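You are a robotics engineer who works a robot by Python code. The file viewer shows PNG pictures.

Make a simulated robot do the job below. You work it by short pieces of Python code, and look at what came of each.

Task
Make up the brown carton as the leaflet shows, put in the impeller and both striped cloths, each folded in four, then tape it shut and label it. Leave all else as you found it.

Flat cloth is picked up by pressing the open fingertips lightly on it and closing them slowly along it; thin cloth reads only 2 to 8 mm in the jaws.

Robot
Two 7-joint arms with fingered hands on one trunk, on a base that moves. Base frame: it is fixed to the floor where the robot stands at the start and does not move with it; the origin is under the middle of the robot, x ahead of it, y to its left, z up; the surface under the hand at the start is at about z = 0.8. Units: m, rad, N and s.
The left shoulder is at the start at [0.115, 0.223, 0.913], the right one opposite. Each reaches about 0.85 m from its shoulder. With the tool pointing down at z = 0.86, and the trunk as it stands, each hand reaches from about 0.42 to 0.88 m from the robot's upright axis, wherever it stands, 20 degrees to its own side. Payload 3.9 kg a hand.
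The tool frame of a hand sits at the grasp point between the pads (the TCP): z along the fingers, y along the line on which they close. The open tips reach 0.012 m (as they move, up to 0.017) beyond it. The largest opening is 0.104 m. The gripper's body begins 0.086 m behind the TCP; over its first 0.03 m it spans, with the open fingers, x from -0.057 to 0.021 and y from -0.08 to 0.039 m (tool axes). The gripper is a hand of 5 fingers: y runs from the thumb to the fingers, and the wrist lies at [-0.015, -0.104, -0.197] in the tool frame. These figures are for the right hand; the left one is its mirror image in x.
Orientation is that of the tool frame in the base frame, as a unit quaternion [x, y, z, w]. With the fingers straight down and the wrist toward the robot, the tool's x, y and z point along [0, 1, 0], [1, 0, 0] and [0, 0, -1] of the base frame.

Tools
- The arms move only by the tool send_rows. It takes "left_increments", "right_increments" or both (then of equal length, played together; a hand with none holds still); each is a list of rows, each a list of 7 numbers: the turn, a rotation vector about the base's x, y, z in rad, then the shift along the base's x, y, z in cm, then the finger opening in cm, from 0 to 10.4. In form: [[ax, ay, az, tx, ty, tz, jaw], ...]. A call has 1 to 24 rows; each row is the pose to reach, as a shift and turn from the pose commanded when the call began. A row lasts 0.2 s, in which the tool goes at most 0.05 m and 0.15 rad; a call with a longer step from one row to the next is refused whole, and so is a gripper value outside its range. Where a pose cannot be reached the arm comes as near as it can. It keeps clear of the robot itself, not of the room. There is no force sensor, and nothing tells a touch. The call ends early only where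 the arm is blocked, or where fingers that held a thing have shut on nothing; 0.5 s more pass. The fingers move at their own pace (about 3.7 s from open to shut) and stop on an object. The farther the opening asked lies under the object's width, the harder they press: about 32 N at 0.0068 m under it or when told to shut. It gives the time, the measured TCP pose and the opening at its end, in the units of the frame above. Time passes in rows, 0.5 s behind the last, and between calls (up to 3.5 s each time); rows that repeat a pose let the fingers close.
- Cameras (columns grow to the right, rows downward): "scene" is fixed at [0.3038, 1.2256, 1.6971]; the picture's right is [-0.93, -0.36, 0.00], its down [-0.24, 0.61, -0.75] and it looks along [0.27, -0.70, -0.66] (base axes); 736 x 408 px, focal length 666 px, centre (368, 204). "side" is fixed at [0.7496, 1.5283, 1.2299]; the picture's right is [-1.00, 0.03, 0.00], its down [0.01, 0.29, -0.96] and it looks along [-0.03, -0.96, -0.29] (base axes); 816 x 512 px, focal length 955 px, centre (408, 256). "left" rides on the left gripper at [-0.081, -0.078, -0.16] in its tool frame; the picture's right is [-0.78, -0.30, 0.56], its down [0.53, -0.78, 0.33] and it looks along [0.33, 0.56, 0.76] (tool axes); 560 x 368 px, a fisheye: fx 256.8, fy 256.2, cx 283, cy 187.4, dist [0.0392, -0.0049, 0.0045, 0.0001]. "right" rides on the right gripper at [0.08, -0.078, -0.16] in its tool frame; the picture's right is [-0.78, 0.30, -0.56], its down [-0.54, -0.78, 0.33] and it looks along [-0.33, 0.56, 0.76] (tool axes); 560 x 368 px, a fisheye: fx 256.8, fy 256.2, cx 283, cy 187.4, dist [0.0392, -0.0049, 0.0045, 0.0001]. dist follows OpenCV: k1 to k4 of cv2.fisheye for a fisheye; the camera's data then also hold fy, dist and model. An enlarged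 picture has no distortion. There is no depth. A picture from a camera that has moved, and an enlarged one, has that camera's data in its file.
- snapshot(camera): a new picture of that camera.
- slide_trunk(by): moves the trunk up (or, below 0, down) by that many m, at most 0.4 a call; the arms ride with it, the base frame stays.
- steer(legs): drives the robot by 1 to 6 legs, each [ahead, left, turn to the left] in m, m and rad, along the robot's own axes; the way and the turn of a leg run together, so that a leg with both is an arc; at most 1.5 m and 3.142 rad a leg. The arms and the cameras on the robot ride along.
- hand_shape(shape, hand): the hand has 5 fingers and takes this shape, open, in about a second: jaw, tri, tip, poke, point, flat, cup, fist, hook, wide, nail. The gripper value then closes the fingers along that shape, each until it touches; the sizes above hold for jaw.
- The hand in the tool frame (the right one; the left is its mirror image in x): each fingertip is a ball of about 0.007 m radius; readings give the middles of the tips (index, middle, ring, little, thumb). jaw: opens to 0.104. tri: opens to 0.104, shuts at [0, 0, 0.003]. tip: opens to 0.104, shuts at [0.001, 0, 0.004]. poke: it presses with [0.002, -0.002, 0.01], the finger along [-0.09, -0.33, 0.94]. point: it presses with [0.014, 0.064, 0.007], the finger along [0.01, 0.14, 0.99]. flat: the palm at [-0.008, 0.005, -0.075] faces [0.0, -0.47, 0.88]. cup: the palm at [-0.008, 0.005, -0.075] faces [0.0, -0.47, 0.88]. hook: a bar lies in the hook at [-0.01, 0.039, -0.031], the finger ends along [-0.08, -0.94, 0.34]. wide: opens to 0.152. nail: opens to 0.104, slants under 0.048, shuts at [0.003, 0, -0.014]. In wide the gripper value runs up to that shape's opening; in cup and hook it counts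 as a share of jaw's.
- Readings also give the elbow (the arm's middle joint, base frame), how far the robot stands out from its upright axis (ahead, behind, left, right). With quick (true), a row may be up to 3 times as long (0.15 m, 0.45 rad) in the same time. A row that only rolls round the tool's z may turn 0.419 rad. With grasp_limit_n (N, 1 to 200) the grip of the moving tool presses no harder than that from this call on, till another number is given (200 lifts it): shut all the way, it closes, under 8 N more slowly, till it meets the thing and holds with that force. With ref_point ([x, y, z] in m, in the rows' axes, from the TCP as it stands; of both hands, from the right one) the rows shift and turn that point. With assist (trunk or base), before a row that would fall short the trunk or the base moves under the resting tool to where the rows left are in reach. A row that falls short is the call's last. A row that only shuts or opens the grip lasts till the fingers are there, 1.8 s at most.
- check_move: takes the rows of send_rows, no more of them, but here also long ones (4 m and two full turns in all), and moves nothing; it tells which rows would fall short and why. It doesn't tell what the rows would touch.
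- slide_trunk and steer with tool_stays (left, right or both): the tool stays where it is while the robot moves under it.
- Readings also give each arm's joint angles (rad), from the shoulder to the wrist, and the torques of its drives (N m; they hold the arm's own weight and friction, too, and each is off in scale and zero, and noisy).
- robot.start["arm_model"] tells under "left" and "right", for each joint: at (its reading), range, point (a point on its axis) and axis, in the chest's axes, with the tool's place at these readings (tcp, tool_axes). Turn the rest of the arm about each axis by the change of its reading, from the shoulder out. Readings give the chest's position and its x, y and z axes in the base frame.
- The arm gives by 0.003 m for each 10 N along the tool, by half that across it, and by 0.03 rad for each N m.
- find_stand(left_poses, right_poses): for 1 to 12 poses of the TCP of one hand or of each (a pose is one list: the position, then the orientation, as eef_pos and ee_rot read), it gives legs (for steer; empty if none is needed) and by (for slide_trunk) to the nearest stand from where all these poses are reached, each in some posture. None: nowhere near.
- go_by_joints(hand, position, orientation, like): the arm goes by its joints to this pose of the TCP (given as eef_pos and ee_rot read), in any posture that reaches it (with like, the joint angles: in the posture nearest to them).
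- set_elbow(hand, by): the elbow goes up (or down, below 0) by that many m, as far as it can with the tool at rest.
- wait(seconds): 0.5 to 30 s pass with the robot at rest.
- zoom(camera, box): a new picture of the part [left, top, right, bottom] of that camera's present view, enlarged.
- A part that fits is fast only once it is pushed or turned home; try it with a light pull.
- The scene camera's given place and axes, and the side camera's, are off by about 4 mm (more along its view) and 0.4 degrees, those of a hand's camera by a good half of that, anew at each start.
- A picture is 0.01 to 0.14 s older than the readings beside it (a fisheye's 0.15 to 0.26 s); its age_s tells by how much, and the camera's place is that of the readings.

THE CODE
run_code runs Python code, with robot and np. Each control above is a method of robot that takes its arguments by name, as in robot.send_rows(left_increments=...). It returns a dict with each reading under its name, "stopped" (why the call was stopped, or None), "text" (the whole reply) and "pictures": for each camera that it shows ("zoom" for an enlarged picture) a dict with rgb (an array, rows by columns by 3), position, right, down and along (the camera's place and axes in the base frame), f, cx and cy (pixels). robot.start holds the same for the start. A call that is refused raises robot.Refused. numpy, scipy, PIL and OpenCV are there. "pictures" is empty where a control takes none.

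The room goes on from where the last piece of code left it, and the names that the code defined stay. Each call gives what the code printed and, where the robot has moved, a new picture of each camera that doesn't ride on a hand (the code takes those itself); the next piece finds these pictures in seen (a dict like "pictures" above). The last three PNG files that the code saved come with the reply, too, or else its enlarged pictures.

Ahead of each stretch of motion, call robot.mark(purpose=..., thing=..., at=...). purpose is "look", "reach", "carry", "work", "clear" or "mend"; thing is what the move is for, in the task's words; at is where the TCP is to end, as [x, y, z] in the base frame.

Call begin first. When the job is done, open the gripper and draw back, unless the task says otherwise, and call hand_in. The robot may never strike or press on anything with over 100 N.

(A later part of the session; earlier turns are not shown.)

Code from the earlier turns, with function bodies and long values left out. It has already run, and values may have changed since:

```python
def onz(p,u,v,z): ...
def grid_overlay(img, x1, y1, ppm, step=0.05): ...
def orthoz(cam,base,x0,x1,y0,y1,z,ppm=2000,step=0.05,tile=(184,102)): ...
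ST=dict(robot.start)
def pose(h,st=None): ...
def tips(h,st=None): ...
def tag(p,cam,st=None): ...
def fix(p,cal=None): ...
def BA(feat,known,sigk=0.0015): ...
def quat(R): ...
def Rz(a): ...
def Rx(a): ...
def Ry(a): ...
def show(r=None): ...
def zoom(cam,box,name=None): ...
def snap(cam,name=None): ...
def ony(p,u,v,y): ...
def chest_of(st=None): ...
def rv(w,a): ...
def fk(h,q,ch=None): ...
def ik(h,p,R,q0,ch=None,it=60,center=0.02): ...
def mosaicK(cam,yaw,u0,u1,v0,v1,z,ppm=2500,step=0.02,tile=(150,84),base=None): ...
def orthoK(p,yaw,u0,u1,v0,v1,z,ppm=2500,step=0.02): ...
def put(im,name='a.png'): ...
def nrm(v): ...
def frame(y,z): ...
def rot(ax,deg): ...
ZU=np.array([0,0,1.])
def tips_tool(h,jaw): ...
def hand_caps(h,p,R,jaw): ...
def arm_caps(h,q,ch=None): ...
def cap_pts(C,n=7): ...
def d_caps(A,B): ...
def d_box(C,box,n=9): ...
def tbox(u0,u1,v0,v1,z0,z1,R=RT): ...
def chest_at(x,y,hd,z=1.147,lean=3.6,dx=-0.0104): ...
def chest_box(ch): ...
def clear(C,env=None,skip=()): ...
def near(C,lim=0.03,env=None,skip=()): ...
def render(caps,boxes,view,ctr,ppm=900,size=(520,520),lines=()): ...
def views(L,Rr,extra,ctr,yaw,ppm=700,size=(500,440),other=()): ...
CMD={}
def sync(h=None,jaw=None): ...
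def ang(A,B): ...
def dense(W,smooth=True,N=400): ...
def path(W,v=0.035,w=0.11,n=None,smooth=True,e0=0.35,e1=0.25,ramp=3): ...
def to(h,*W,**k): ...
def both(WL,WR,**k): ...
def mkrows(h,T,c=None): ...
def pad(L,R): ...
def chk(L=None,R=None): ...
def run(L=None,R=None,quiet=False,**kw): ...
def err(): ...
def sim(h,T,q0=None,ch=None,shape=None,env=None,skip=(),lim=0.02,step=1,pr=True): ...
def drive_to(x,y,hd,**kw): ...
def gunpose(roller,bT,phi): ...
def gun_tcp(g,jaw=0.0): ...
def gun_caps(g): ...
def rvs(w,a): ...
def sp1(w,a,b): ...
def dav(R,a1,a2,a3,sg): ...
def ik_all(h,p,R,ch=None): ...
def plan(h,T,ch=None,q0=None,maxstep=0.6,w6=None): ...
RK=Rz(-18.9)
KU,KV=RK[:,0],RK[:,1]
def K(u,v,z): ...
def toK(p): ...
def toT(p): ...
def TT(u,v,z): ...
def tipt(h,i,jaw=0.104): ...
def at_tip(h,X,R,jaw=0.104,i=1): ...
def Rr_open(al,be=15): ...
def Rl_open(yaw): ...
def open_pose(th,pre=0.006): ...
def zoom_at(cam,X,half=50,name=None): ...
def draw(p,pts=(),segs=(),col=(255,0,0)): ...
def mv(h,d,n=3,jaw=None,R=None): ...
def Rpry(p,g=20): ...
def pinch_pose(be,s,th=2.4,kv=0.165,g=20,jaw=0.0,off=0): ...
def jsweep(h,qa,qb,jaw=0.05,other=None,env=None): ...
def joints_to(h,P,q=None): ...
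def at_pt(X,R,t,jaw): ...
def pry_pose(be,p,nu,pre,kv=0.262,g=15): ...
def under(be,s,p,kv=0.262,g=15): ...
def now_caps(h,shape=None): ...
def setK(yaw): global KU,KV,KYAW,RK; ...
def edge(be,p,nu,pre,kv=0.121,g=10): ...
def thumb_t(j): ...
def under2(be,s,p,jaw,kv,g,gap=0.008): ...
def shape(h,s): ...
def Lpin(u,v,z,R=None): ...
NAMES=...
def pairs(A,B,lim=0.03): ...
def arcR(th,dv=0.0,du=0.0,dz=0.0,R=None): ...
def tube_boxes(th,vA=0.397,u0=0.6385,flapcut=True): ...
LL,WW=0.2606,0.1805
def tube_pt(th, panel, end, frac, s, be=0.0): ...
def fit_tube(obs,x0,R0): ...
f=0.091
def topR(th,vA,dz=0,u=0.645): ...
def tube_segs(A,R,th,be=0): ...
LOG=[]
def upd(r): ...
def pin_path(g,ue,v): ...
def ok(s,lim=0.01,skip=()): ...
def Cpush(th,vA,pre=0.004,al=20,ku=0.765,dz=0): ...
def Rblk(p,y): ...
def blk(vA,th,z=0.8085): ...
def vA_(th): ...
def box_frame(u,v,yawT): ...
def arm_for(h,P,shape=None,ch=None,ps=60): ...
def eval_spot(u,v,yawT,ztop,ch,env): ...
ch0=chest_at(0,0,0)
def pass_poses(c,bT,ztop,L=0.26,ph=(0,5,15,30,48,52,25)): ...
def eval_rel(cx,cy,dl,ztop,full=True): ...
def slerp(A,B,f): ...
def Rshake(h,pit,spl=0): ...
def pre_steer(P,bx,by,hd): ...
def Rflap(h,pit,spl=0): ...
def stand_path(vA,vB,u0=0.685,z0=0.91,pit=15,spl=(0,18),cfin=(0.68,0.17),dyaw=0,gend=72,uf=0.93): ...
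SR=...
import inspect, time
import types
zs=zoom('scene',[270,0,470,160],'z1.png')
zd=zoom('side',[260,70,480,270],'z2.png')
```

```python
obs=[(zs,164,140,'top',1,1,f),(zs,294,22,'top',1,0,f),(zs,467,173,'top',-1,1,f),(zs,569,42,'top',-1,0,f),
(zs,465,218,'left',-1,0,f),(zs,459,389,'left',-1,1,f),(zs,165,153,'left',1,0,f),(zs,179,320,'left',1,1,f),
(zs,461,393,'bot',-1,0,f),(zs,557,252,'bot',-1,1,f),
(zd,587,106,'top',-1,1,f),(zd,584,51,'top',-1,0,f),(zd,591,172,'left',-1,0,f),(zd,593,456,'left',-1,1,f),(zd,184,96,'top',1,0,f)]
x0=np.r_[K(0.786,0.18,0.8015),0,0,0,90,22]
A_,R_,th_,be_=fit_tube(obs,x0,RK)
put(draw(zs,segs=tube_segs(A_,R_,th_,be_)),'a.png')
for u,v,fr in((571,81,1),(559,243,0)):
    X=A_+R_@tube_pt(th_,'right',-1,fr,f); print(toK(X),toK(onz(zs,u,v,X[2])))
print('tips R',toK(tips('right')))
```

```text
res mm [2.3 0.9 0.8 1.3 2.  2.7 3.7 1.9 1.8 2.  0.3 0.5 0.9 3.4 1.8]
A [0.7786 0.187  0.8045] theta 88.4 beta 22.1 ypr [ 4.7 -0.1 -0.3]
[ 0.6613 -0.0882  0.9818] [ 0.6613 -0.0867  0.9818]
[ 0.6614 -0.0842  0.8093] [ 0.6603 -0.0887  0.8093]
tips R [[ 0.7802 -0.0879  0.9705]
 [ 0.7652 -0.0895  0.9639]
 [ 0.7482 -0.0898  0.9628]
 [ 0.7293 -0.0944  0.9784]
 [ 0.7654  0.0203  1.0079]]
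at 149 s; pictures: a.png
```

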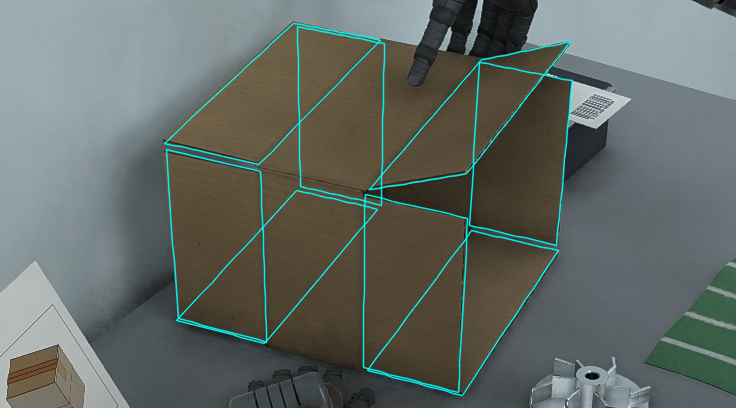

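```python
setK(-2.9); Ak=toK(A_); print(Ak)
def tube_bx(Ak,th=90,be=22):
    a=np.radians(th); A=np.array([Ak[1],0.8015]);B=A-[0.259,0];d=0.179*np.array([-np.cos(a),np.sin(a)]);out={}
    for nm,(P,Q) in zip(('bot','right','top','left'),((A,B),(B,B+d),(B+d,A+d),(A+d,A))):
        y=K(0,*(Q-P)); ua=Ak[0]-(0.051 if nm=='top' else 0.141); ub=Ak[0]+0.142
        out[nm]=(K((ua+ub)/2,*((P+Q)/2)),frame(y,KU),np.array([0.0015,np.linalg.norm(Q-P)/2,(ub-ua)/2]))
    dz=rot(KV,be)@KU; h=K(Ak[0]-0.051,*(B/2+A/2+d))
    out['topflap']=(h-dz*f/2,frame(KV,dz),np.array([0.0015,0.128,f/2]))
    return out
TB=tube_bx(Ak,88.4)
uN=Ak[0]-0.141; vA=Ak[1]-0.003; vB=Ak[1]-0.259-0.003; print(uN,vA,vB)
for z0,pit in((0.91,15),(0.92,20),(0.91,28),(0.93,20),(0.90,32)):
  for dy,cf in((20,(0.70,0.185)),(0,(0.69,0.17))):
    L,Rr=stand_path(vA,vB,u0=uN+0.042,z0=z0,pit=pit,spl=(0,18),cfin=cf,dyaw=dy,uf=Ak[0]+0.141)
    print('---',z0,pit,dy)
    for h,T in(('left',L),('right',Rr)):
        Q,m=plan(h,T,w6=-1)
        if Q is None: print(h,m); continue
        w={}
        for t,q in zip(T,Q):
            for k,v in near(hand_caps(h,*t)+arm_caps(h,q),0.03).items(): w[k]=min(w.get(k,9),v)
        print(h,m,w,'tube',near(hand_caps(h,T[0][0],T[0][1],0.04),0.02,TB))
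```

```text
[0.7913 0.1226 0.8045]
0.6502736943224756 0.1196088805004082 -0.13939111949959182
--- 0.91 15 20
left margin 0.35 swivel 59..59 {'gunroll': 0.009, 'gunhandle': 0.01} tube {'left': 0.016}
right margin 0.33 swivel 54..96 {} tube {'right': 0.004}
--- 0.91 15 0
left margin 0.44 swivel 54..54 {'gunroll': -0.009, 'gunhandle': 0.01} tube {'left': 0.016}
right margin 0.32 swivel 59..108 {} tube {'right': 0.004}
--- 0.92 20 20
left margin 0.39 swivel 59..59 {'gunroll': 0.017} tube {'left': 0.016, 'topflap': 0.019}
right unreach 18
--- 0.92 20 0
left margin 0.43 swivel 54..54 {'gunroll': -0.001} tube {'left': 0.016, 'topflap': 0.019}
right margin 0.35 swivel 66..119 {} tube {'right': 0.003}
--- 0.91 28 20
left margin 0.36 swivel 54..54 {'gunroll': 0.005} tube {'left': 0.009, 'topflap': 0.016}
right unreach 17
--- 0.91 28 0
left margin 0.40 swivel 54..54 {'gunroll': 0.005} tube {'left': 0.009, 'topflap': 0.016}
right margin 0.21 swivel 78..132 {} tube {'right': 0.002}
--- 0.93 20 20
left margin 0.39 swivel 59..59 {'gunroll': 0.021} tube {'left': 0.016, 'topflap': 0.01}
right unreach 18
--- 0.93 20 0
left margin 0.43 swivel 54..54 {'gunroll': 0.002} tube {'left': 0.016, 'topflap': 0.01}
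right margin 0.33 swivel 66..119 {} tube {'right': 0.003}
--- 0.9 32 20
left margin 0.38 swivel 54..54 {'gunroll': 0.007} tube {'left': 0.002, 'topflap': 0.019}
right unreach 17
--- 0.9 32 0
left margin 0.39 swivel 54..54 {'gunroll': 0.007} tube {'left': 0.002, 'topflap': 0.019}
right unreach 19
at 149 s; pictures: none, as the robot has not moved
```

```python
print(NAMES); print(ch0)
seenz=set()
for l in LOG:
    k=[k for k in l if 'chest' in k]
    z=round(l[k[0]][2],2)
    if z not in seenz: seenz.add(z); print({kk:l[kk] for kk in k}, l['robot x, y, heading'])
print([k for k in ST])
t0,Rc0=chest_of()
for dz in(0,0.06,0.12):
 ch=(t0+[0,0,dz],Rc0)
 for z0,pit in((0.91,15),(0.925,15),(0.925,8)):
    L,Rr=stand_path(vA,vB,u0=uN+0.042,z0=z0,pit=pit,spl=(0,18),cfin=(0.70,0.185),dyaw=20,uf=Ak[0]+0.141)
    print('---',dz,z0,pit)
    for h,T in(('left',L),('right',Rr)):
        Q,m=plan(h,T,ch,w6=-1)
        if Q is None: print(h,m); continue
        w={}
        for i,(t,q) in enumerate(zip(T,Q)):
            C=hand_caps(h,*t)+arm_caps(h,q,ch)
            for nm,c in zip(NAMES,C):
                for k,v in near([c],0.03).items(): w[k]=min(w.get(k,(9,)),(v,i,nm))
        print(h,m,w)
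```

```text
['idx1', 'idx2', 'mid1', 'mid2', 'ring1', 'ring2', 'lit1', 'lit2', 'th1', 'th2', 'palm1', 'palm2', 'palm3', 'flange', 'cam', 'wrist', 'fore', 'elbow', 'upper']
(array([-0.0104,  0.    ,  1.147 ]), array([[ 0.998 ,  0.    ,  0.0628],
       [ 0.    ,  1.    ,  0.    ],
       [-0.0628,  0.    ,  0.998 ]]))
{'chest position': [0.164, 0.2742, 1.1474], 'chest axes': [[0.9618, -0.2665, -0.0621], [0.267, 0.9637, 0.0003], [0.0597, -0.0168, 0.9981]]} [0.1775, 0.2705, -0.274]
['stopped', 'text', 'time_s', 'left_eef_pos', 'left_ee_rot', 'left_width', 'left_shape', 'left_fingertips', 'left_joint angles', 'left_joint torques', 'left_elbow', 'right_eef_pos', 'right_ee_rot', 'right_width', 'right_shape', 'right_fingertips', 'right_joint angles', 'right_joint torques', 'right_elbow', "right joints allow a turn about the tool's z of", 'trunk travel left (down, up)', 'robot x, y, heading', 'stands out', 'chest position', 'chest axes', 'pictures']
--- 0 0.91 15
left margin 0.35 swivel 59..59 {'gunhandle': (0.01, 0, 'cam'), 'gunroll': (0.009, 0, 'elbow')}
right margin 0.33 swivel 54..96 {}
--- 0 0.925 15
left margin 0.36 swivel 59..59 {'gunhandle': (0.025, 0, 'cam'), 'gunroll': (0.013, 0, 'elbow')}
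right unreach 19
--- 0 0.925 8
left margin 0.37 swivel 59..66 {'gunhandle': (0.003, 0, 'cam'), 'gunroll': (0.025, 0, 'elbow')}
right margin 0.33 swivel 48..84 {'table': (0.028, 0, 'elbow')}
--- 0.06 0.91 15
left margin 0.37 swivel 54..54 {'gunhandle': (0.01, 0, 'cam')}
right margin 0.35 swivel 48..90 {}
--- 0.06 0.925 15
left margin 0.37 swivel 54..54 {'gunhandle': (0.025, 0, 'cam')}
right margin 0.34 swivel 48..90 {}
--- 0.06 0.925 8
left margin 0.40 swivel 59..59 {'gunhandle': (0.003, 0, 'cam')}
right margin 0.34 swivel 24..78 {}
--- 0.12 0.91 15
left margin 0.53 swivel 59..59 {'gunhandle': (0.01, 0, 'cam')}
right margin 0.32 swivel 24..78 {}
--- 0.12 0.925 15
left margin 0.54 swivel 59..59 {'gunhandle': (0.025, 0, 'cam')}
right margin 0.33 swivel 29..78 {}
--- 0.12 0.925 8
left margin 0.50 swivel 59..59 {'gunhandle': (0.003, 0, 'cam')}
right margin 0.32 swivel 12..66 {}
at 149 s; pictures: none, as the robot has not moved
```

```python
print(toK(tips('right')), toK(tips('left')))
for dz in(0,0.01,0.03,0.08):
    for h,s in(('left','flat'),('right',0.0972)):
        p,R=pose(h); C=hand_caps(h,p+[0,0,dz],R,s); print(dz,h,near(C,0.02,TB),near(C,0.02))
p,R=pose('left'); C=hand_caps('left',p+[0,0,0.08],R,0.104); print('jaw',near(C,0.03,TB),near(C,0.03))
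r=snap('right','r.png')
```

```text
[[ 0.7704 -0.1515  0.9705]
 [ 0.7553 -0.1519  0.9639]
 [ 0.7383 -0.1508  0.9628]
 [ 0.7192 -0.1539  0.9784]
 [ 0.7645 -0.0425  1.0079]] [[0.7562 0.1495 0.8099]
 [0.7799 0.1489 0.806 ]
 [0.7976 0.1649 0.8097]
 [0.8083 0.196  0.8164]
 [0.7125 0.1773 0.8228]]
0 left {'bot': 0.017, 'left': 0.015} {'table': 0.001}
0 right {'right': -0.001, 'top': 0.004, 'topflap': 0.007} {}
0.01 left {'left': 0.016} {'table': 0.011}
0.01 right {'right': -0.002, 'top': 0.001, 'topflap': 0.003} {}
0.03 left {'left': 0.016} {}
0.03 right {'right': 0.008, 'top': 0.007, 'topflap': 0.007} {}
0.08 left {'left': 0.017} {}
0.08 right {} {}
jaw {} {'table': 0.022}
at 151 s; pictures: r.png
```

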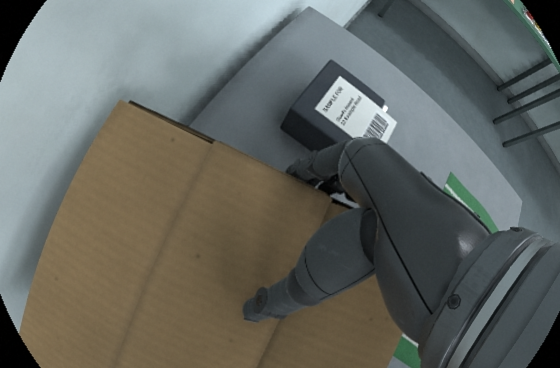

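```python
robot.mark(purpose='clear',thing='carton',at=[float(x) for x in CMD['right'][0]-KV*0.022+ZU*0.095])
pr,Rr_,jr=CMD['right']; pl,Rl_,jl=CMD['left']
R=to('right',(pr-KV*0.012+ZU*0.002,Rr_,jr),(pr-KV*0.022+ZU*0.015,Rr_,jr),n=3)
L=to('left',(pl+KV*0.008+ZU*0.015,Rl_,jl),n=3)
run(L,R)
r=upd(robot.slide_trunk(by=0.08)); print(r['stopped']); sync()
print(near(hand_caps('left',*pose('left'),0.104),0.03,TB),near(hand_caps('left',*pose('left'),0.104),0.03))
shape('left','jaw'); show(); print(ST['chest axes'])
zs=zoom('scene',[270,0,470,160],'z1.png')
zd=zoom('side',[260,70,480,270],'z2.png')
```

```text
left p [0.7427 0.2058 0.7793] err mm [ 0.5 -0.1 -1.6] deg [-0.2 -0.2 -0. ] w 0.096 q [1.265, 0.665, -1.62, 1.435, 1.55, -0.417, -0.302]
right p [ 0.7565 -0.1576  1.0052] err mm [-0.5  0.4 -0.3] deg [ 0.2  0.4 -0. ] w 0.0972 q [1.477, 0.405, -0.906, 0.976, 0.719, -1.787, 1.784]
None
{} {}
None [[-0.0061, 0.0585, 0.0029], [0.0106, 0.0625, 0.0042], [0.0284, 0.0657, -0.0018], [0.0447, 0.0619, -0.0231], [-0.0121, -0.0518, 0.0043]] 0.1
t 157.0 stopped None
left [0.7423, 0.2055, 0.8597] [0.979, 0.176, 0.017, 0.105] w 0.1 q [0.869, 0.552, -1.018, 1.354, 1.314, -0.75, -0.461] el [0.506, 0.574, 1.048]
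right [0.7567, -0.1581, 1.0851] [0.976, -0.042, 0.138, -0.164] w 0.0972 q [1.323, 0.209, -0.431, 0.864, 0.222, -1.827, 1.552] el [0.417, -0.089, 1.164]
base [0.1775, 0.2705, -0.274] chest [0.1517, 0.2781, 1.2282] [0.9636, -0.267, -0.0124] trunk [-0.342, 0.049] [0.7, 0.34, 0.46, 0.35]
[[0.9636, -0.267, -0.0124], [0.267, 0.9637, -0.0001], [0.0119, -0.0032, 0.9999]]
at 159 s; pictures: scene, side, z1.png, z2.png
```

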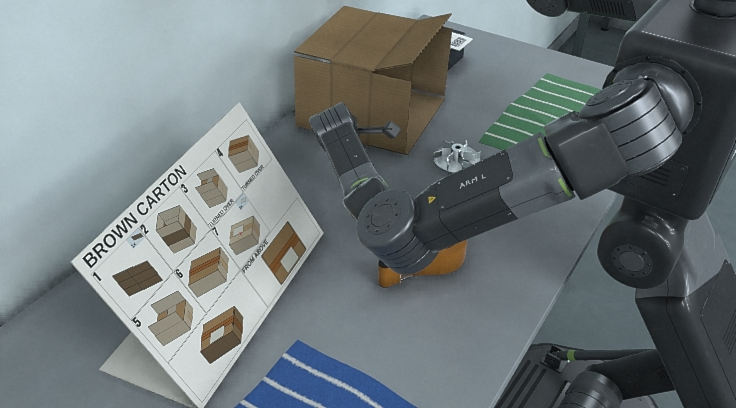

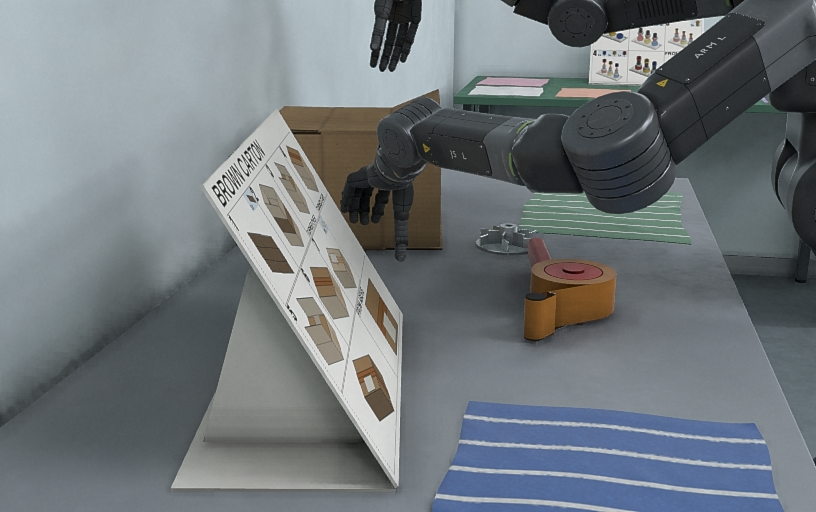

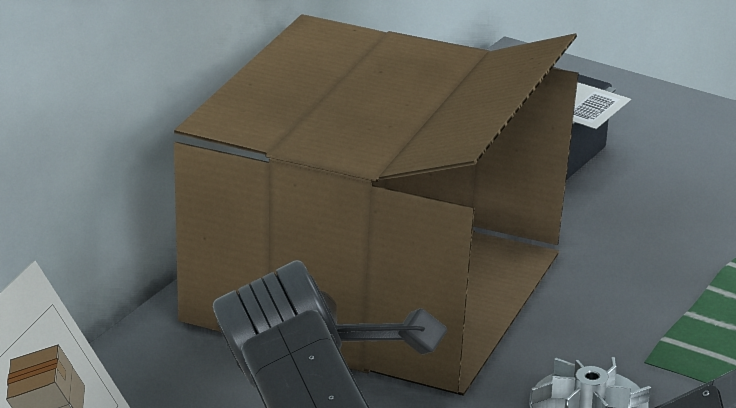

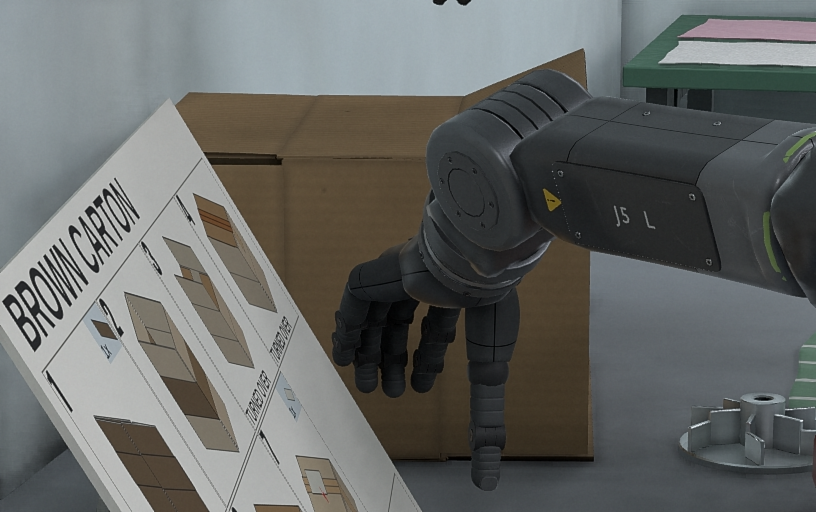

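```python
obs=[(zs,174,130,'top',1,1,f),(zs,302,14,'top',1,0,f),(zs,476,162,'top',-1,1,f),(zs,576,34,'top',-1,0,f),
(zs,473,208,'left',-1,0,f),(zs,459,389,'left',-1,1,f),(zs,175,143,'left',1,0,f),(zs,179,320,'left',1,1,f),
(zs,461,393,'bot',-1,0,f),(zs,557,252,'bot',-1,1,f),(zs,578,72,'right',-1,1,f),(zs,559,243,'right',-1,0,f),
(zd,584,49,'top',-1,0,f),(zd,593,456,'left',-1,1,f),(zd,189,93,'top',1,0,f)]
A_,R_,th_,be_=fit_tube(obs,np.r_[A_,0,0,0,85,22],RK)
put(draw(zs,segs=tube_segs(A_,R_,th_,be_)),'a.png')
for pan,u,v,fr in(('right',578,72,1),('right',559,243,0),('left',473,208,0),('left',459,389,1)):
    X=A_+R_@tube_pt(th_,pan,-1,fr,f); print(pan,toK(X),toK(onz(zs,u,v,X[2]-0.002)))
l=snap('left','l.png'); r=snap('right','r.png')
```

```text
res mm [3.2 1.2 1.9 1.1 2.2 1.5 2.7 2.6 1.5 3.3 0.2 2.2 0.7 4.1 1.1]
A [0.7907 0.123  0.8059] theta 82.6 beta 21.7 ypr [ 0.  -0.1 -0.3]
right [ 0.6514 -0.1592  0.9822] [ 0.6528 -0.1633  0.9802]
right [ 0.6517 -0.1381  0.811 ] [ 0.651  -0.1429  0.809 ]
left [0.6514 0.1014 0.9808] [0.6544 0.0994 0.9788]
left [0.6517 0.1225 0.8096] [0.6532 0.1173 0.8076]
at 161 s; pictures: a.png, l.png, r.png
```

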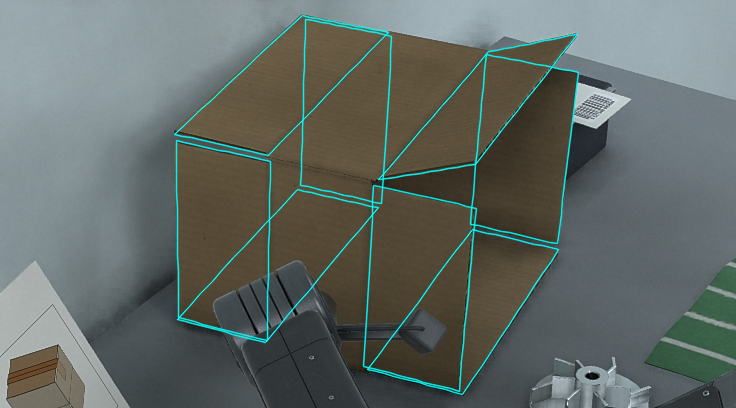

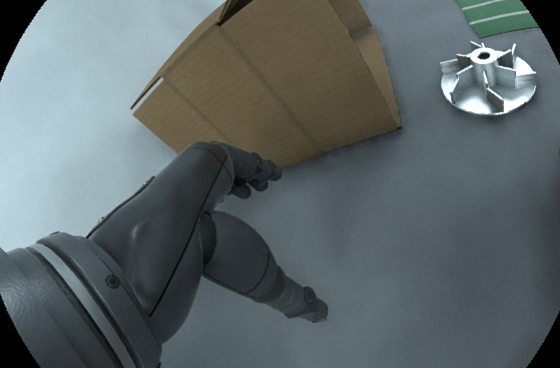

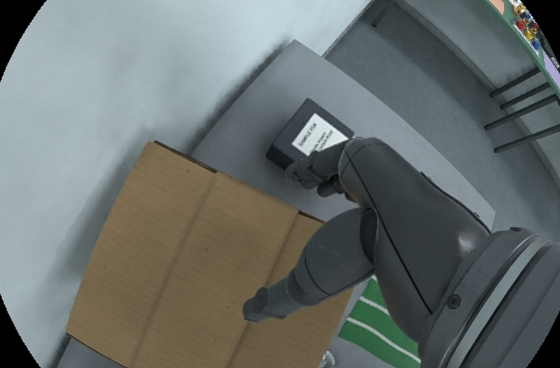

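```python
Ak=np.array([0.7907,0.1215,0.80]); TB=tube_bx(Ak,82.6)
def stand_path2(vA,vB,u0,z0,pit,spl,cfin,dyaw,uf,lean=7.4,gend=72):
    L,R=stand_path(vA,vB,u0=u0,z0=z0,pit=pit,spl=spl,cfin=cfin,dyaw=dyaw,uf=uf,gend=gend); out=[]
    for T,h,sp in((L,'left',spl[0]),(R,'right',spl[1])):
        R0=Rflap(h,pit,sp); D=R0.T@rot(KU,lean)@R0
        out.append([(p,Rm@slerp(np.eye(3),D,max(0,1-i/10)),j) for i,(p,Rm,j) in enumerate(T)])
    return out
u0=0.693; z0=0.922; vA=0.106; vB=-0.155
for sp in(0,8,16):
    SL,SR=stand_path2(vA,vB,u0,z0,15,(0,sp),(0.70,0.185),20,0.932)
    print('--- splay',sp)
    PL=(SL[0][0],SL[0][1],0.05); PR=(SR[0][0],SR[0][1],0.05)
    HL=(PL[0]-PL[1][:,2]*0.075*[1,1,0.3],PL[1],0.05); HR=(PR[0]-PR[1][:,2]*0.075*[1,1,0.3],PR[1],0.05)
    cl,cr=CMD['left'],CMD['right']
    WL=[(K(0.66,0.22,0.91),slerp(cl[1],HL[1],0.45),0.08),(K(0.60,0.15,0.935),slerp(cl[1],HL[1],0.85),0.06),HL]
    WR=[(K(0.66,-0.17,1.07),slerp(cr[1],HR[1],0.35),0.08),(K(0.59,-0.175,0.985),slerp(cr[1],HR[1],0.75),0.06),HR]
    L,R=both(WL,WR); L2=path([HL,PL],n=4); R2=path([HR,PR],n=4)
    for h,T,T2,S in(('left',L,L2,SL),('right',R,R2,SR)):
        s=sim(h,T+T2,lim=0.03); print('   tube',min(min(clear(a[1],TB).items(),key=lambda x:x[1])[::-1] for a in s[:len(T)]),min(min(clear(a[1],TB).items(),key=lambda x:x[1])[::-1] for a in s[len(T):]))
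        sim(h,S,q0=s[-1][0],lim=0.03); print('   DP',plan(h,T+T2+S,q0=np.array(ST[h+'_joint angles']))[1])
```

```text
--- splay 0
left n 20 ikerr 0.0000 margin 0.46 q [ 0.68  0.2  -1.17  1.6  -0.36 -0.84 -0.4 ] {}
   tube (0.027, 'left') (0.018, 'left')
left n 20 ikerr 0.0000 margin 0.60 q [ 1.4   0.5  -1.27  1.48  1.38 -1.12 -0.07] {}
   DP margin 0.46 swivel 59..59
right n 20 ikerr 0.0000 margin 0.18 q [ 0.24 -0.01  0.11  1.6  -0.55 -0.62  2.03] {}
   tube (0.03, 'right') (0.016, 'right')
right n 20 ikerr 0.0001 margin 0.13 q [ 1.29 -0.12 -0.29  0.64 -0.35 -1.63  1.18] {}
   DP margin 0.19 swivel 36..90
--- splay 8
left n 20 ikerr 0.0000 margin 0.46 q [ 0.68  0.2  -1.17  1.6  -0.36 -0.84 -0.4 ] {}
   tube (0.027, 'left') (0.018, 'left')
left n 20 ikerr 0.0000 margin 0.60 q [ 1.4   0.5  -1.27  1.48  1.38 -1.12 -0.07] {}
   DP margin 0.46 swivel 59..59
right n 20 ikerr 0.0000 margin 0.18 q [ 0.23  0.06  0.13  1.61 -0.22 -0.57  1.8 ] {'block': (0.024, 19)}
   tube (0.027, 'right') (0.01, 'right')
right n 20 ikerr 0.0000 margin 0.19 q [ 1.6   0.08 -1.52  0.49  1.04 -1.48  1.44] {}
   DP margin 0.19 swivel 36..84
--- splay 16
left n 20 ikerr 0.0000 margin 0.46 q [ 0.68  0.2  -1.17  1.6  -0.36 -0.84 -0.4 ] {}
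   tube (0.027, 'left') (0.018, 'left')
left n 20 ikerr 0.0000 margin 0.60 q [ 1.4   0.5  -1.27  1.48  1.38 -1.12 -0.07] {}
   DP margin 0.46 swivel 59..59
right n 20 ikerr 0.0000 margin 0.18 q [ 0.22  0.15  0.13  1.59  0.13 -0.53  1.59] {'block': (0.018, 18)}
   tube (0.025, 'right') (0.004, 'right')
right n 20 ikerr 0.0024 margin 0.09 q [ 1.62 -0.05 -1.45  0.13  1.13 -1.43  1.2 ] {}
   DP unreach 39
at 161 s; pictures: none, as the robot has not moved
```

```python
SL,SR=stand_path2(vA,vB,u0,z0,15,(0,2),(0.70,0.185),20,0.932)
PL=(SL[0][0],SL[0][1],0.04); PR=(SR[0][0],SR[0][1],0.04)
HL=(PL[0]-PL[1][:,2]*0.07*[1,1,0.3],PL[1],0.045); HR=(PR[0]-PR[1][:,2]*0.07*[1,1,0.3],PR[1],0.045)
cl,cr=CMD['left'],CMD['right']
WL=[(K(0.66,0.22,0.91),slerp(cl[1],HL[1],0.45),0.08),(K(0.605,0.15,0.935),slerp(cl[1],HL[1],0.85),0.06),HL,PL]
WR=[(K(0.66,-0.17,1.07),slerp(cr[1],HR[1],0.35),0.08),(K(0.595,-0.17,0.985),slerp(cr[1],HR[1],0.75),0.06),HR,PR]
L,R=both(WL,WR); SS={}
for h,T in(('left',L),('right',R)):
    s=SS[h]=sim(h,T,lim=0.03); ok(s,0.015); d=min(min(clear(a[1],TB).items(),key=lambda x:x[1])[::-1] for a in s); print(d); assert d[0]>0.008
print('arms',min(d_caps(a[1],b[1]) for a,b in zip(SS['left'],SS['right'])), min(d_box(a[1][:-2],chest_box(chest_of())) for a in SS['left']+SS['right']))
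t=chk(L,R)
```

```text
left n 18 ikerr 0.0000 margin 0.47 q [ 0.69  0.2  -1.18  1.6  -0.36 -0.84 -0.38] {}
(0.016, 'left')
right n 18 ikerr 0.0000 margin 0.18 q [ 0.23  0.    0.12  1.61 -0.47 -0.61  1.98] {}
(0.012, 'right')
arms 0.09637541996105607 0.10004602201158629
check 18 rows: every row is in reach
left fingertips at the last pose, as now bent (base frame): [[0.696, 0.013, 0.909], [0.701, 0.011, 0.925], [0.701, 0.008, 0.941], [0.687, 0.009, 0.961], [0.702, 0.13, 0.93]]
right fingertips at the last pose, as now bent (base frame): [[0.687, -0.247, 0.92], [0.684, -0.247, 0.903], [0.677, -0.245, 0.889], [0.654, -0.241, 0.879], [0.687, -0.132, 0.931]]
at 163 s; pictures: scene, side
```

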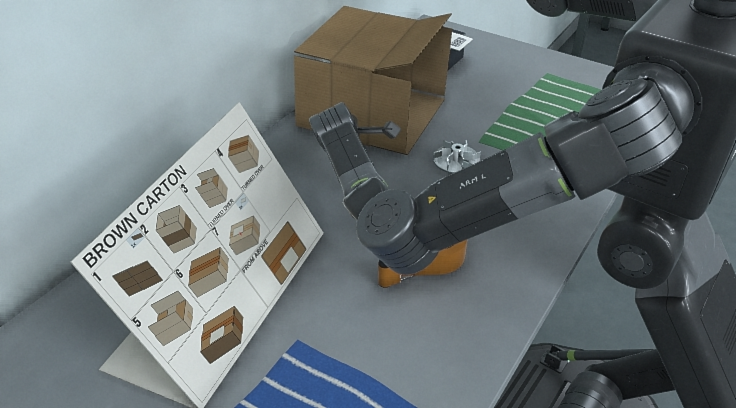

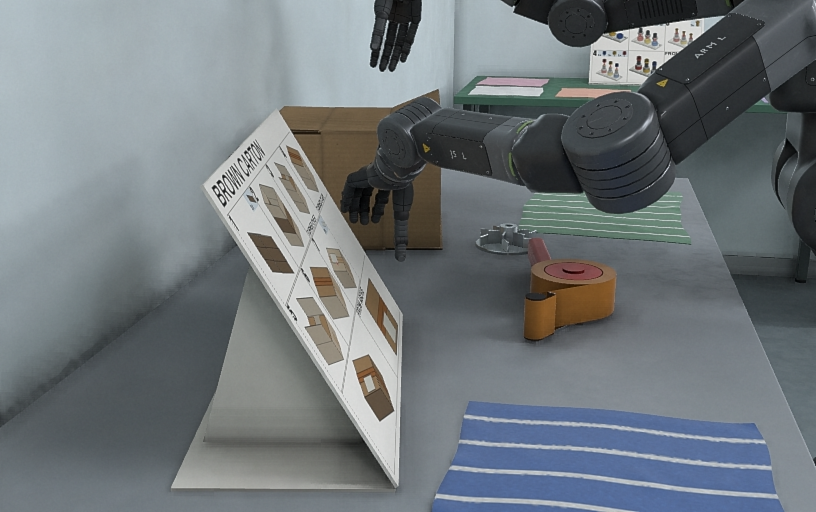

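```python
robot.mark(purpose='reach',thing='carton',at=[float(x) for x in PR[0]])
run(L,R)
l=snap('left'); r=snap('right'); put(np.hstack([draw(l,segs=tube_segs(A_,R_,th_,be_)),draw(r,segs=tube_segs(A_,R_,th_,be_))]),'a.png')
zs=zoom('scene',[270,0,520,190],'z1.png')
```

```text
left p [0.6973 0.0702 0.9227] err mm [-0.2 -0.6  0.7] deg [0.2 0.4 0. ] w 0.0388 q [0.84, 0.248, -1.37, 1.609, -0.332, -0.904, -0.194]
right p [ 0.6836 -0.1907  0.9228] err mm [-0.7 -0.8  0.8] deg [0.1 0.  0.3] w 0.0396 q [0.23, 0.201, -0.084, 1.618, -0.508, -0.71, 2.265]
at 168 s; pictures: scene, side, a.png, z1.png
```

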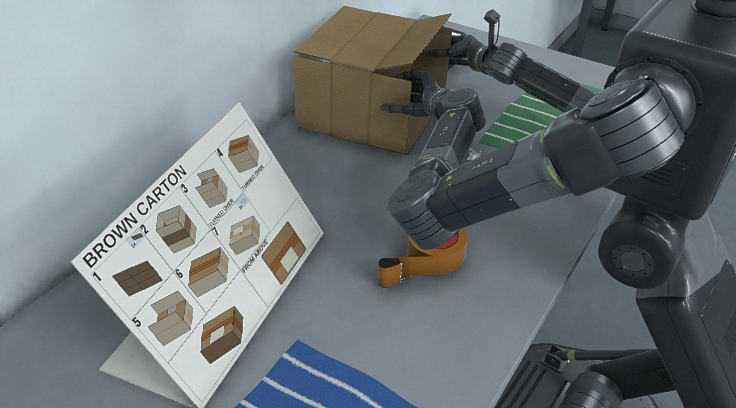

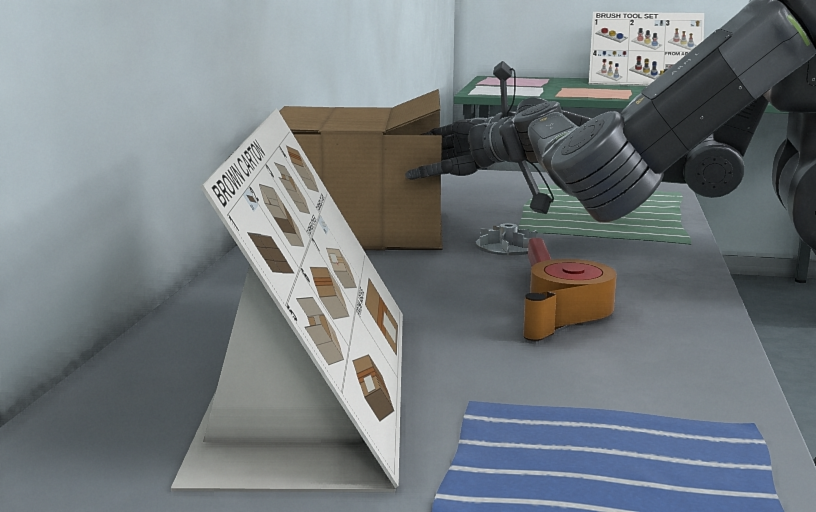

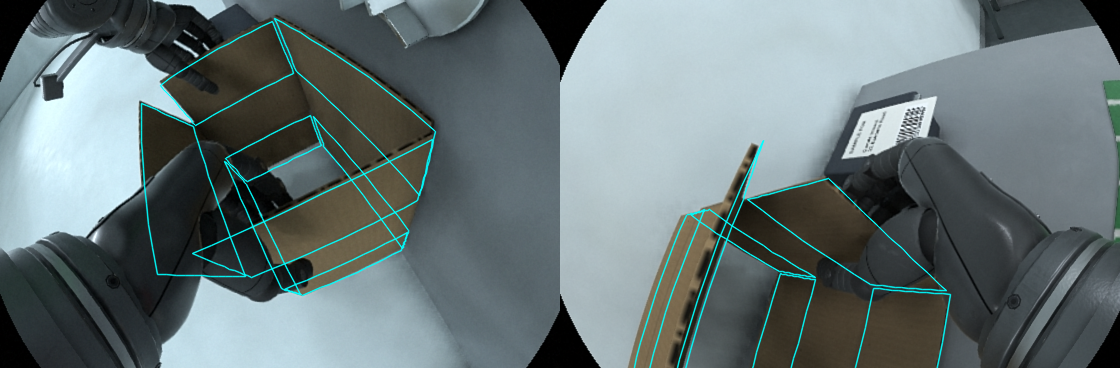

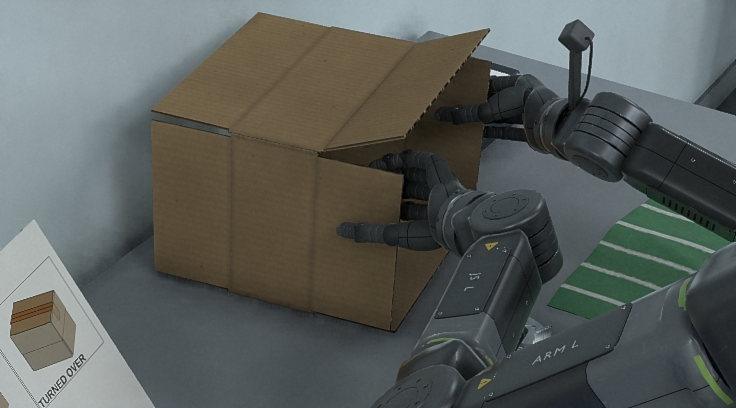

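```python
SL,SR=stand_path2(vA,vB,u0,z0,15,(0,2),(0.70,0.185),20,0.932)
SL0,SR0=stand_path(vA,vB,u0=u0,z0=z0,pit=15,spl=(0,2),cfin=(0.70,0.185),dyaw=20,uf=0.932)
mid0=K(u0,(vA+vB)/2,z0)
segs0=tube_segs(K(0.7907,0.1215,0.8015),RK,84,22)
gs=list(np.linspace(0,72,16))+list(np.linspace(72,90,5)[1:])
for i,(a,b,g) in enumerate(zip(SL0,SR0,gs)):
    Q=a[1]@SL0[0][1].T; Q=rot(Q@KV,g-min(g,72))@Q; m=(a[0]+b[0])/2
    C=[(m+Q@(s-mid0),m+Q@(e-mid0),0.0015) for s,e in segs0]
    P=cap_pts(C,25)[:,:3]; di=np.where(P[:,2]<0.84,np.hypot(P[:,0]-0.547,P[:,1]-0.058)-0.053,9).min()
    print(i,round(g),toT(m).round(3),{k:v for k,v in near(C,0.04).items() if k!='imp'},'imp %.3f'%di)
for h,S in(('left',SL),('right',SR)): SS[h]=sim(h,S,lim=0.03)
print('arms',min(d_caps(a[1],b[1]) for a,b in zip(SS['left'],SS['right'])))
t=chk(SL,SR)
```

```text
0 0 [0.688 0.089 0.922] {'table': -0.0, 'wall': -0.0} imp 0.052
1 5 [0.686 0.09  0.947] {'table': 0.006, 'wall': -0.002} imp 0.040
2 10 [0.683 0.092 0.972] {'table': 0.011, 'wall': -0.003} imp 0.217
3 14 [0.68  0.096 0.99 ] {'table': 0.012, 'wall': -0.002} imp 0.200
4 19 [0.677 0.101 1.006] {'table': 0.012, 'wall': 0.0} imp 0.196
5 24 [0.673 0.107 1.021] {'table': 0.012, 'wall': 0.004} imp 0.191
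6 29 [0.67  0.113 1.034] {'table': 0.011, 'wall': 0.01} imp 0.181
7 34 [0.667 0.12  1.046] {'table': 0.011, 'wall': 0.017} imp 0.168
8 38 [0.664 0.128 1.056] {'table': 0.011, 'wall': 0.026} imp 0.151
9 43 [0.661 0.135 1.065] {'table': 0.011, 'wall': 0.036} imp 0.134
10 48 [0.659 0.141 1.071] {'table': 0.011} imp 0.117
11 53 [0.657 0.148 1.076] {'table': 0.011} imp 0.099
12 58 [0.657 0.153 1.079] {'table': 0.011} imp 0.084
13 62 [0.656 0.157 1.078] {'table': 0.008} imp 0.062
14 67 [0.657 0.16  1.072] {'table': 0.003} imp 0.040
15 72 [0.658 0.161 1.065] {'table': -0.002} imp 0.019
16 76 [0.676 0.172 1.06 ] {'table': -0.003} imp 0.019
17 81 [0.694 0.181 1.054] {'table': -0.003} imp 0.019
18 86 [0.711 0.191 1.047] {'table': -0.003} imp 0.019
19 90 [0.728 0.201 1.038] {'table': -0.003} imp 0.019
left n 20 ikerr 0.0000 margin 0.64 q [ 1.4   0.5  -1.26  1.48  1.38 -1.12 -0.08] {}
right n 20 ikerr 0.0001 margin 0.09 q [ 1.33 -0.11 -0.31  0.58 -0.28 -1.62  1.19] {}
arms 0.08971513775390476
check 20 rows: every row is in reach
left fingertips at the last pose, as now bent (base frame): [[0.717, 0.138, 1.034], [0.734, 0.142, 1.035], [0.749, 0.147, 1.04], [0.764, 0.149, 1.053], [0.707, 0.193, 1.036]]
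right fingertips at the last pose, as now bent (base frame): [[0.805, -0.108, 1.035], [0.789, -0.114, 1.034], [0.773, -0.119, 1.037], [0.76, -0.126, 1.048], [0.783, -0.057, 1.037]]
at 168 s; pictures: scene, side
```

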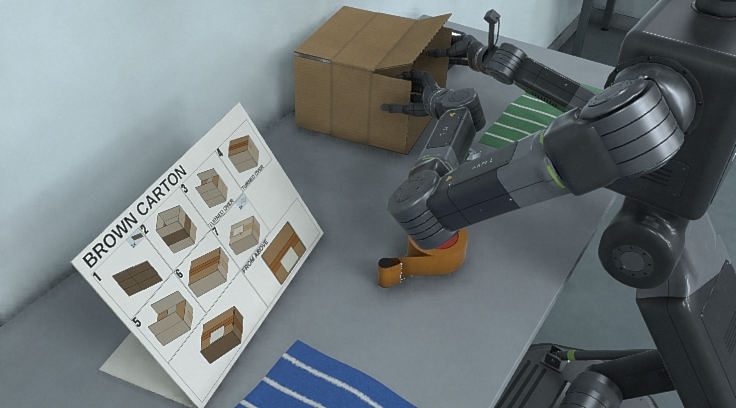

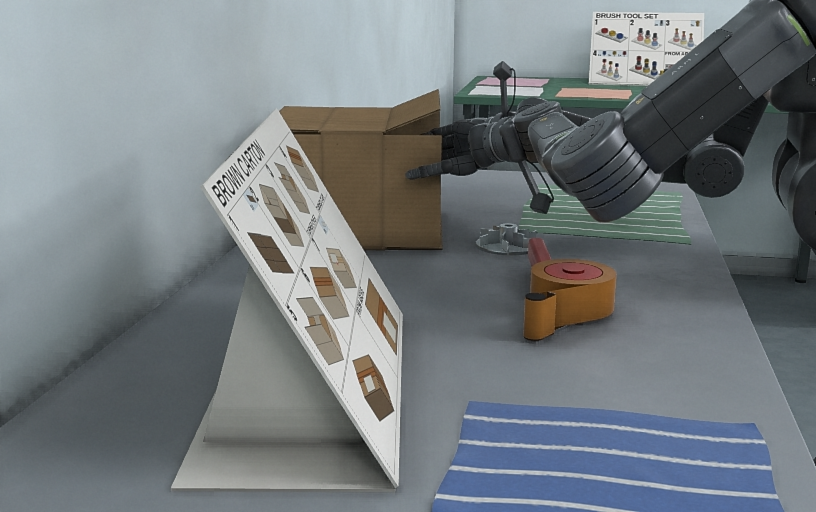

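```python
bump=np.interp(np.arange(20),[0,2,5,8,12,19],[0,0.014,0.022,0.012,0,0])
SL=[(p-KU*b,Rm,0.0) for (p,Rm,j),b in zip(SL,bump)]; SR=[(p-KU*b,Rm,0.0) for (p,Rm,j),b in zip(SR,bump)]
robot.mark(purpose='reach',thing='carton',at=[float(x) for x in SR[0][0]])
run([SL[0]],[SR[0]]); print(ST['left_fingertips'],ST['right_fingertips'])
assert ST['left_width']<0.012 and ST['right_width']<0.012
def resamp(S,x):
    out=[]
    for a in x:
        i=min(int(a),len(S)-2); b=a-i; out.append((S[i][0]*(1-b)+S[i+1][0]*b,slerp(S[i][1],S[i+1][1],b),S[i][2]*(1-b)+S[i+1][2]*b))
    return out
x=[0.2,0.55,1.1,1.8,2.6,3.5,4.5,5.5,6.5,7.5,8.5,9.5,10.4,11.1,11.7,12]
robot.mark(purpose='carry',thing='carton',at=[float(x) for x in SR[-1][0]])
run(resamp(SL,x),resamp(SR,x))
zs=zoom('scene',[270,0,560,220],'z1.png')
```

```text
left p [0.6972 0.0696 0.9233] err mm [-0.3 -1.2  1.3] deg [ 0.3  0.3 -0.1] w 0.0 q [0.843, 0.246, -1.372, 1.609, -0.326, -0.908, -0.199]
right p [ 0.6836 -0.1904  0.9229] err mm [-0.7 -0.5  0.9] deg [-0.2  0.2  0.4] w 0.0 q [0.229, 0.201, -0.084, 1.618, -0.513, -0.707, 2.265]
[[-0.0067, 0.0018, 0.0041], [0.0063, 0.0027, 0.0039], [0.0277, 0.002, 0.0014], [0.0435, 0.0021, -0.0114], [-0.0011, -0.01, 0.0029]] [[0.0059, 0.0022, 0.0025], [-0.0113, 0.0025, 0.0015], [-0.0271, 0.0037, 0.0016], [-0.0424, 0.0034, -0.0121], [-0.0003, -0.0104, 0.0012]]
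left p [0.6399 0.1349 1.0798] err mm [-0.3 -0.9  0.6] deg [-0.   0.2  0.1] w 0.0 q [1.07, 0.211, -0.782, 1.841, 0.766, -1.665, -0.035]
right p [ 0.7068 -0.1169  1.0801] err mm [-1.1 -0.6  0.9] deg [-0.1  0.1  0.1] w 0.0 q [1.03, 0.251, -0.435, 1.492, 0.033, -1.932, 1.319]
at 175 s; pictures: scene, side, z1.png
```

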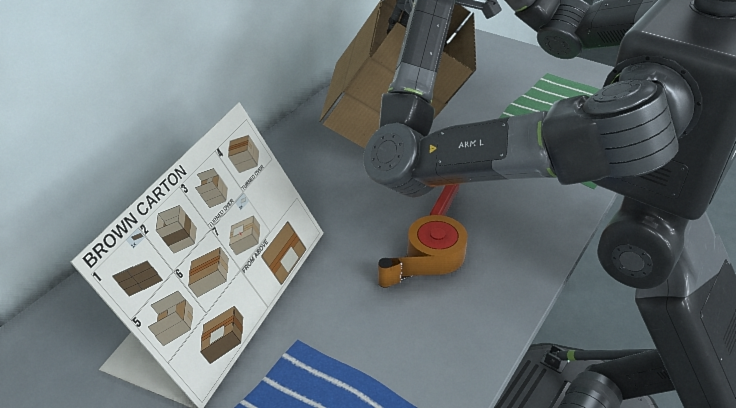

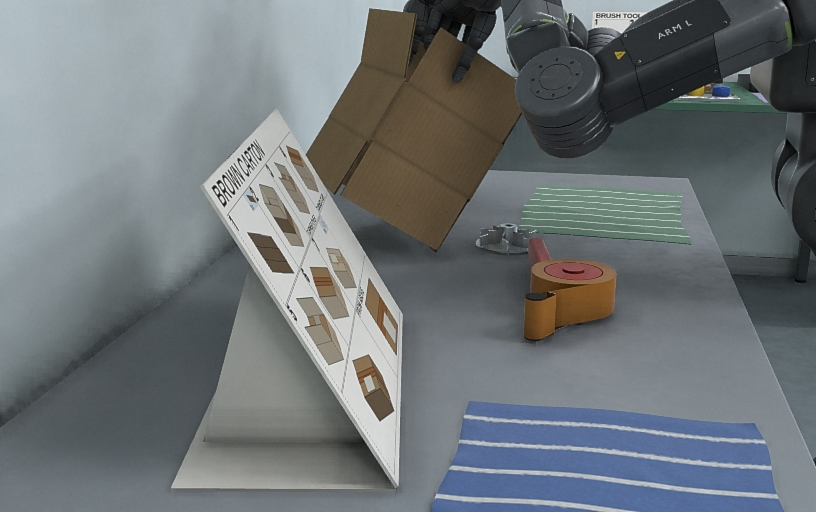

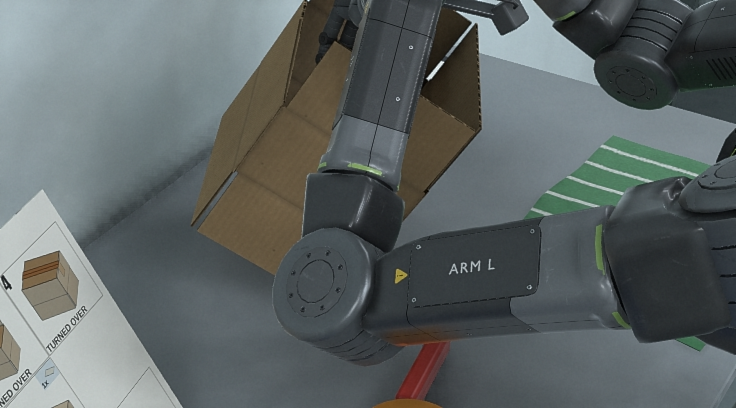

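```python
zd=zoom('side',[280,0,560,270],'z2.png')
l=snap('left'); r=snap('right')
def tube_at(i,g,S0=SL0,S1=SR0):
    a,b=S0[i],S1[i]; Q=a[1]@S0[0][1].T; Q=rot(Q@KV,g-min(g,72))@Q; m=(a[0]+b[0])/2
    return m+Q@(K(0.7907,0.1215,0.8015)-mid0),Q@RK
Ap,Rp=tube_at(12,gs[12])
put(draw(zd,segs=tube_segs(Ap,Rp,84,22)),'z2.png')
put(np.hstack([draw(l,segs=tube_segs(Ap,Rp,84,22)),draw(r,segs=tube_segs(Ap,Rp,84,22))]),'a.png')
print(ST['left_fingertips'],ST['right_fingertips'])
```

```text
[[-0.0052, 0.0022, 0.004], [0.0132, 0.003, 0.0041], [0.0269, 0.0019, 0.0], [0.0435, 0.0021, -0.0114], [0.0005, -0.0099, 0.0032]] [[0.0059, 0.0022, 0.0025], [-0.0113, 0.0025, 0.0015], [-0.0273, 0.0027, -0.0006], [-0.0419, 0.0029, -0.0119], [-0.0003, -0.0104, 0.0012]]
at 175 s; pictures: z2.png, a.png
```

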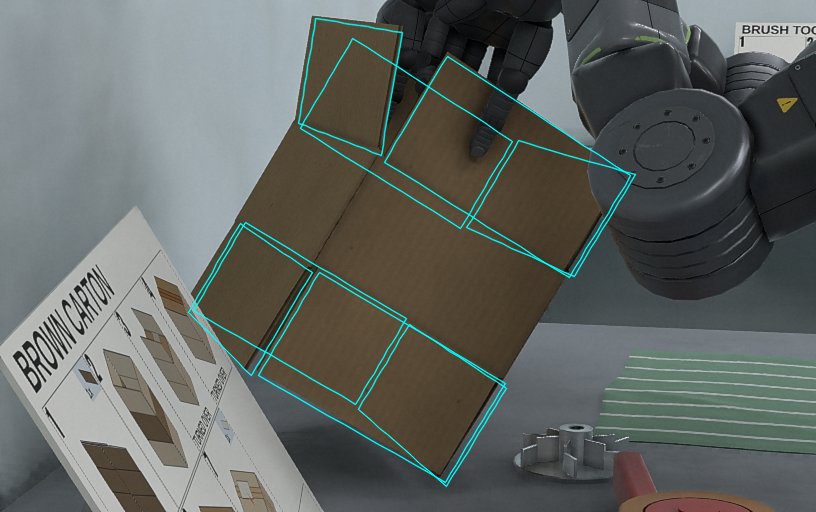

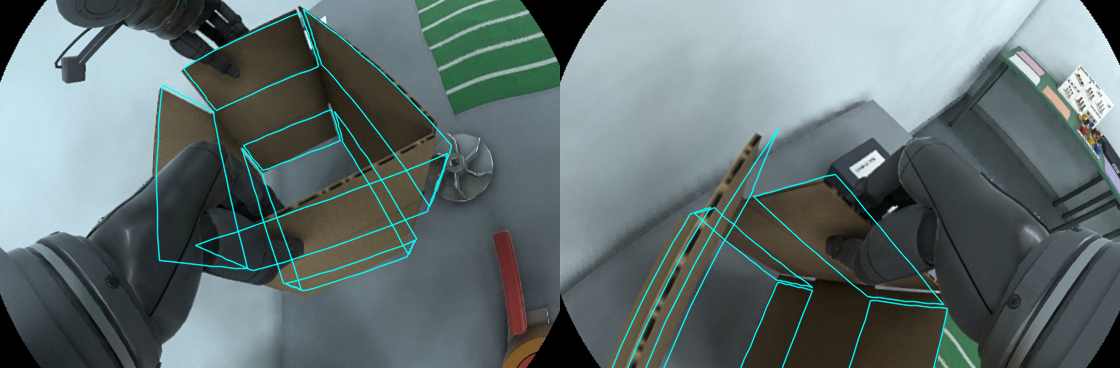

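```python
x=[12.3,12.8,13.4,14,14.5,15,15.5,16.1,16.8,17.5,18.1,18.6,18.9,19]
robot.mark(purpose='carry',thing='carton',at=[float(x) for x in SR[-1][0]])
run(resamp(SL,x),resamp(SR,x))
zd=zoom('side',[280,20,560,290],'z2.png')
l=snap('left'); r=snap('right')
Ap,Rp=tube_at(19,90)
put(draw(zd,segs=tube_segs(Ap,Rp,90,22)),'z2.png')
put(np.hstack([draw(l,segs=tube_segs(Ap,Rp,90,22)),draw(r,segs=tube_segs(Ap,Rp,90,22))]),'a.png')
```

```text
left p [0.7146 0.1662 1.0388] err mm [-0.7  0.5  0.8] deg [0.1 0.  0.1] w 0.0 q [1.038, 0.255, -0.637, 1.496, 0.958, -1.541, -0.243]
right p [ 0.7918 -0.0837  1.0435] err mm [-0.2  0.1  5.5] deg [-0.1  0.3 -0.2] w 0.0 q [1.353, -0.031, -0.562, 0.623, -0.021, -1.667, 1.26]
at 178 s; pictures: scene, side, z2.png, a.png
```

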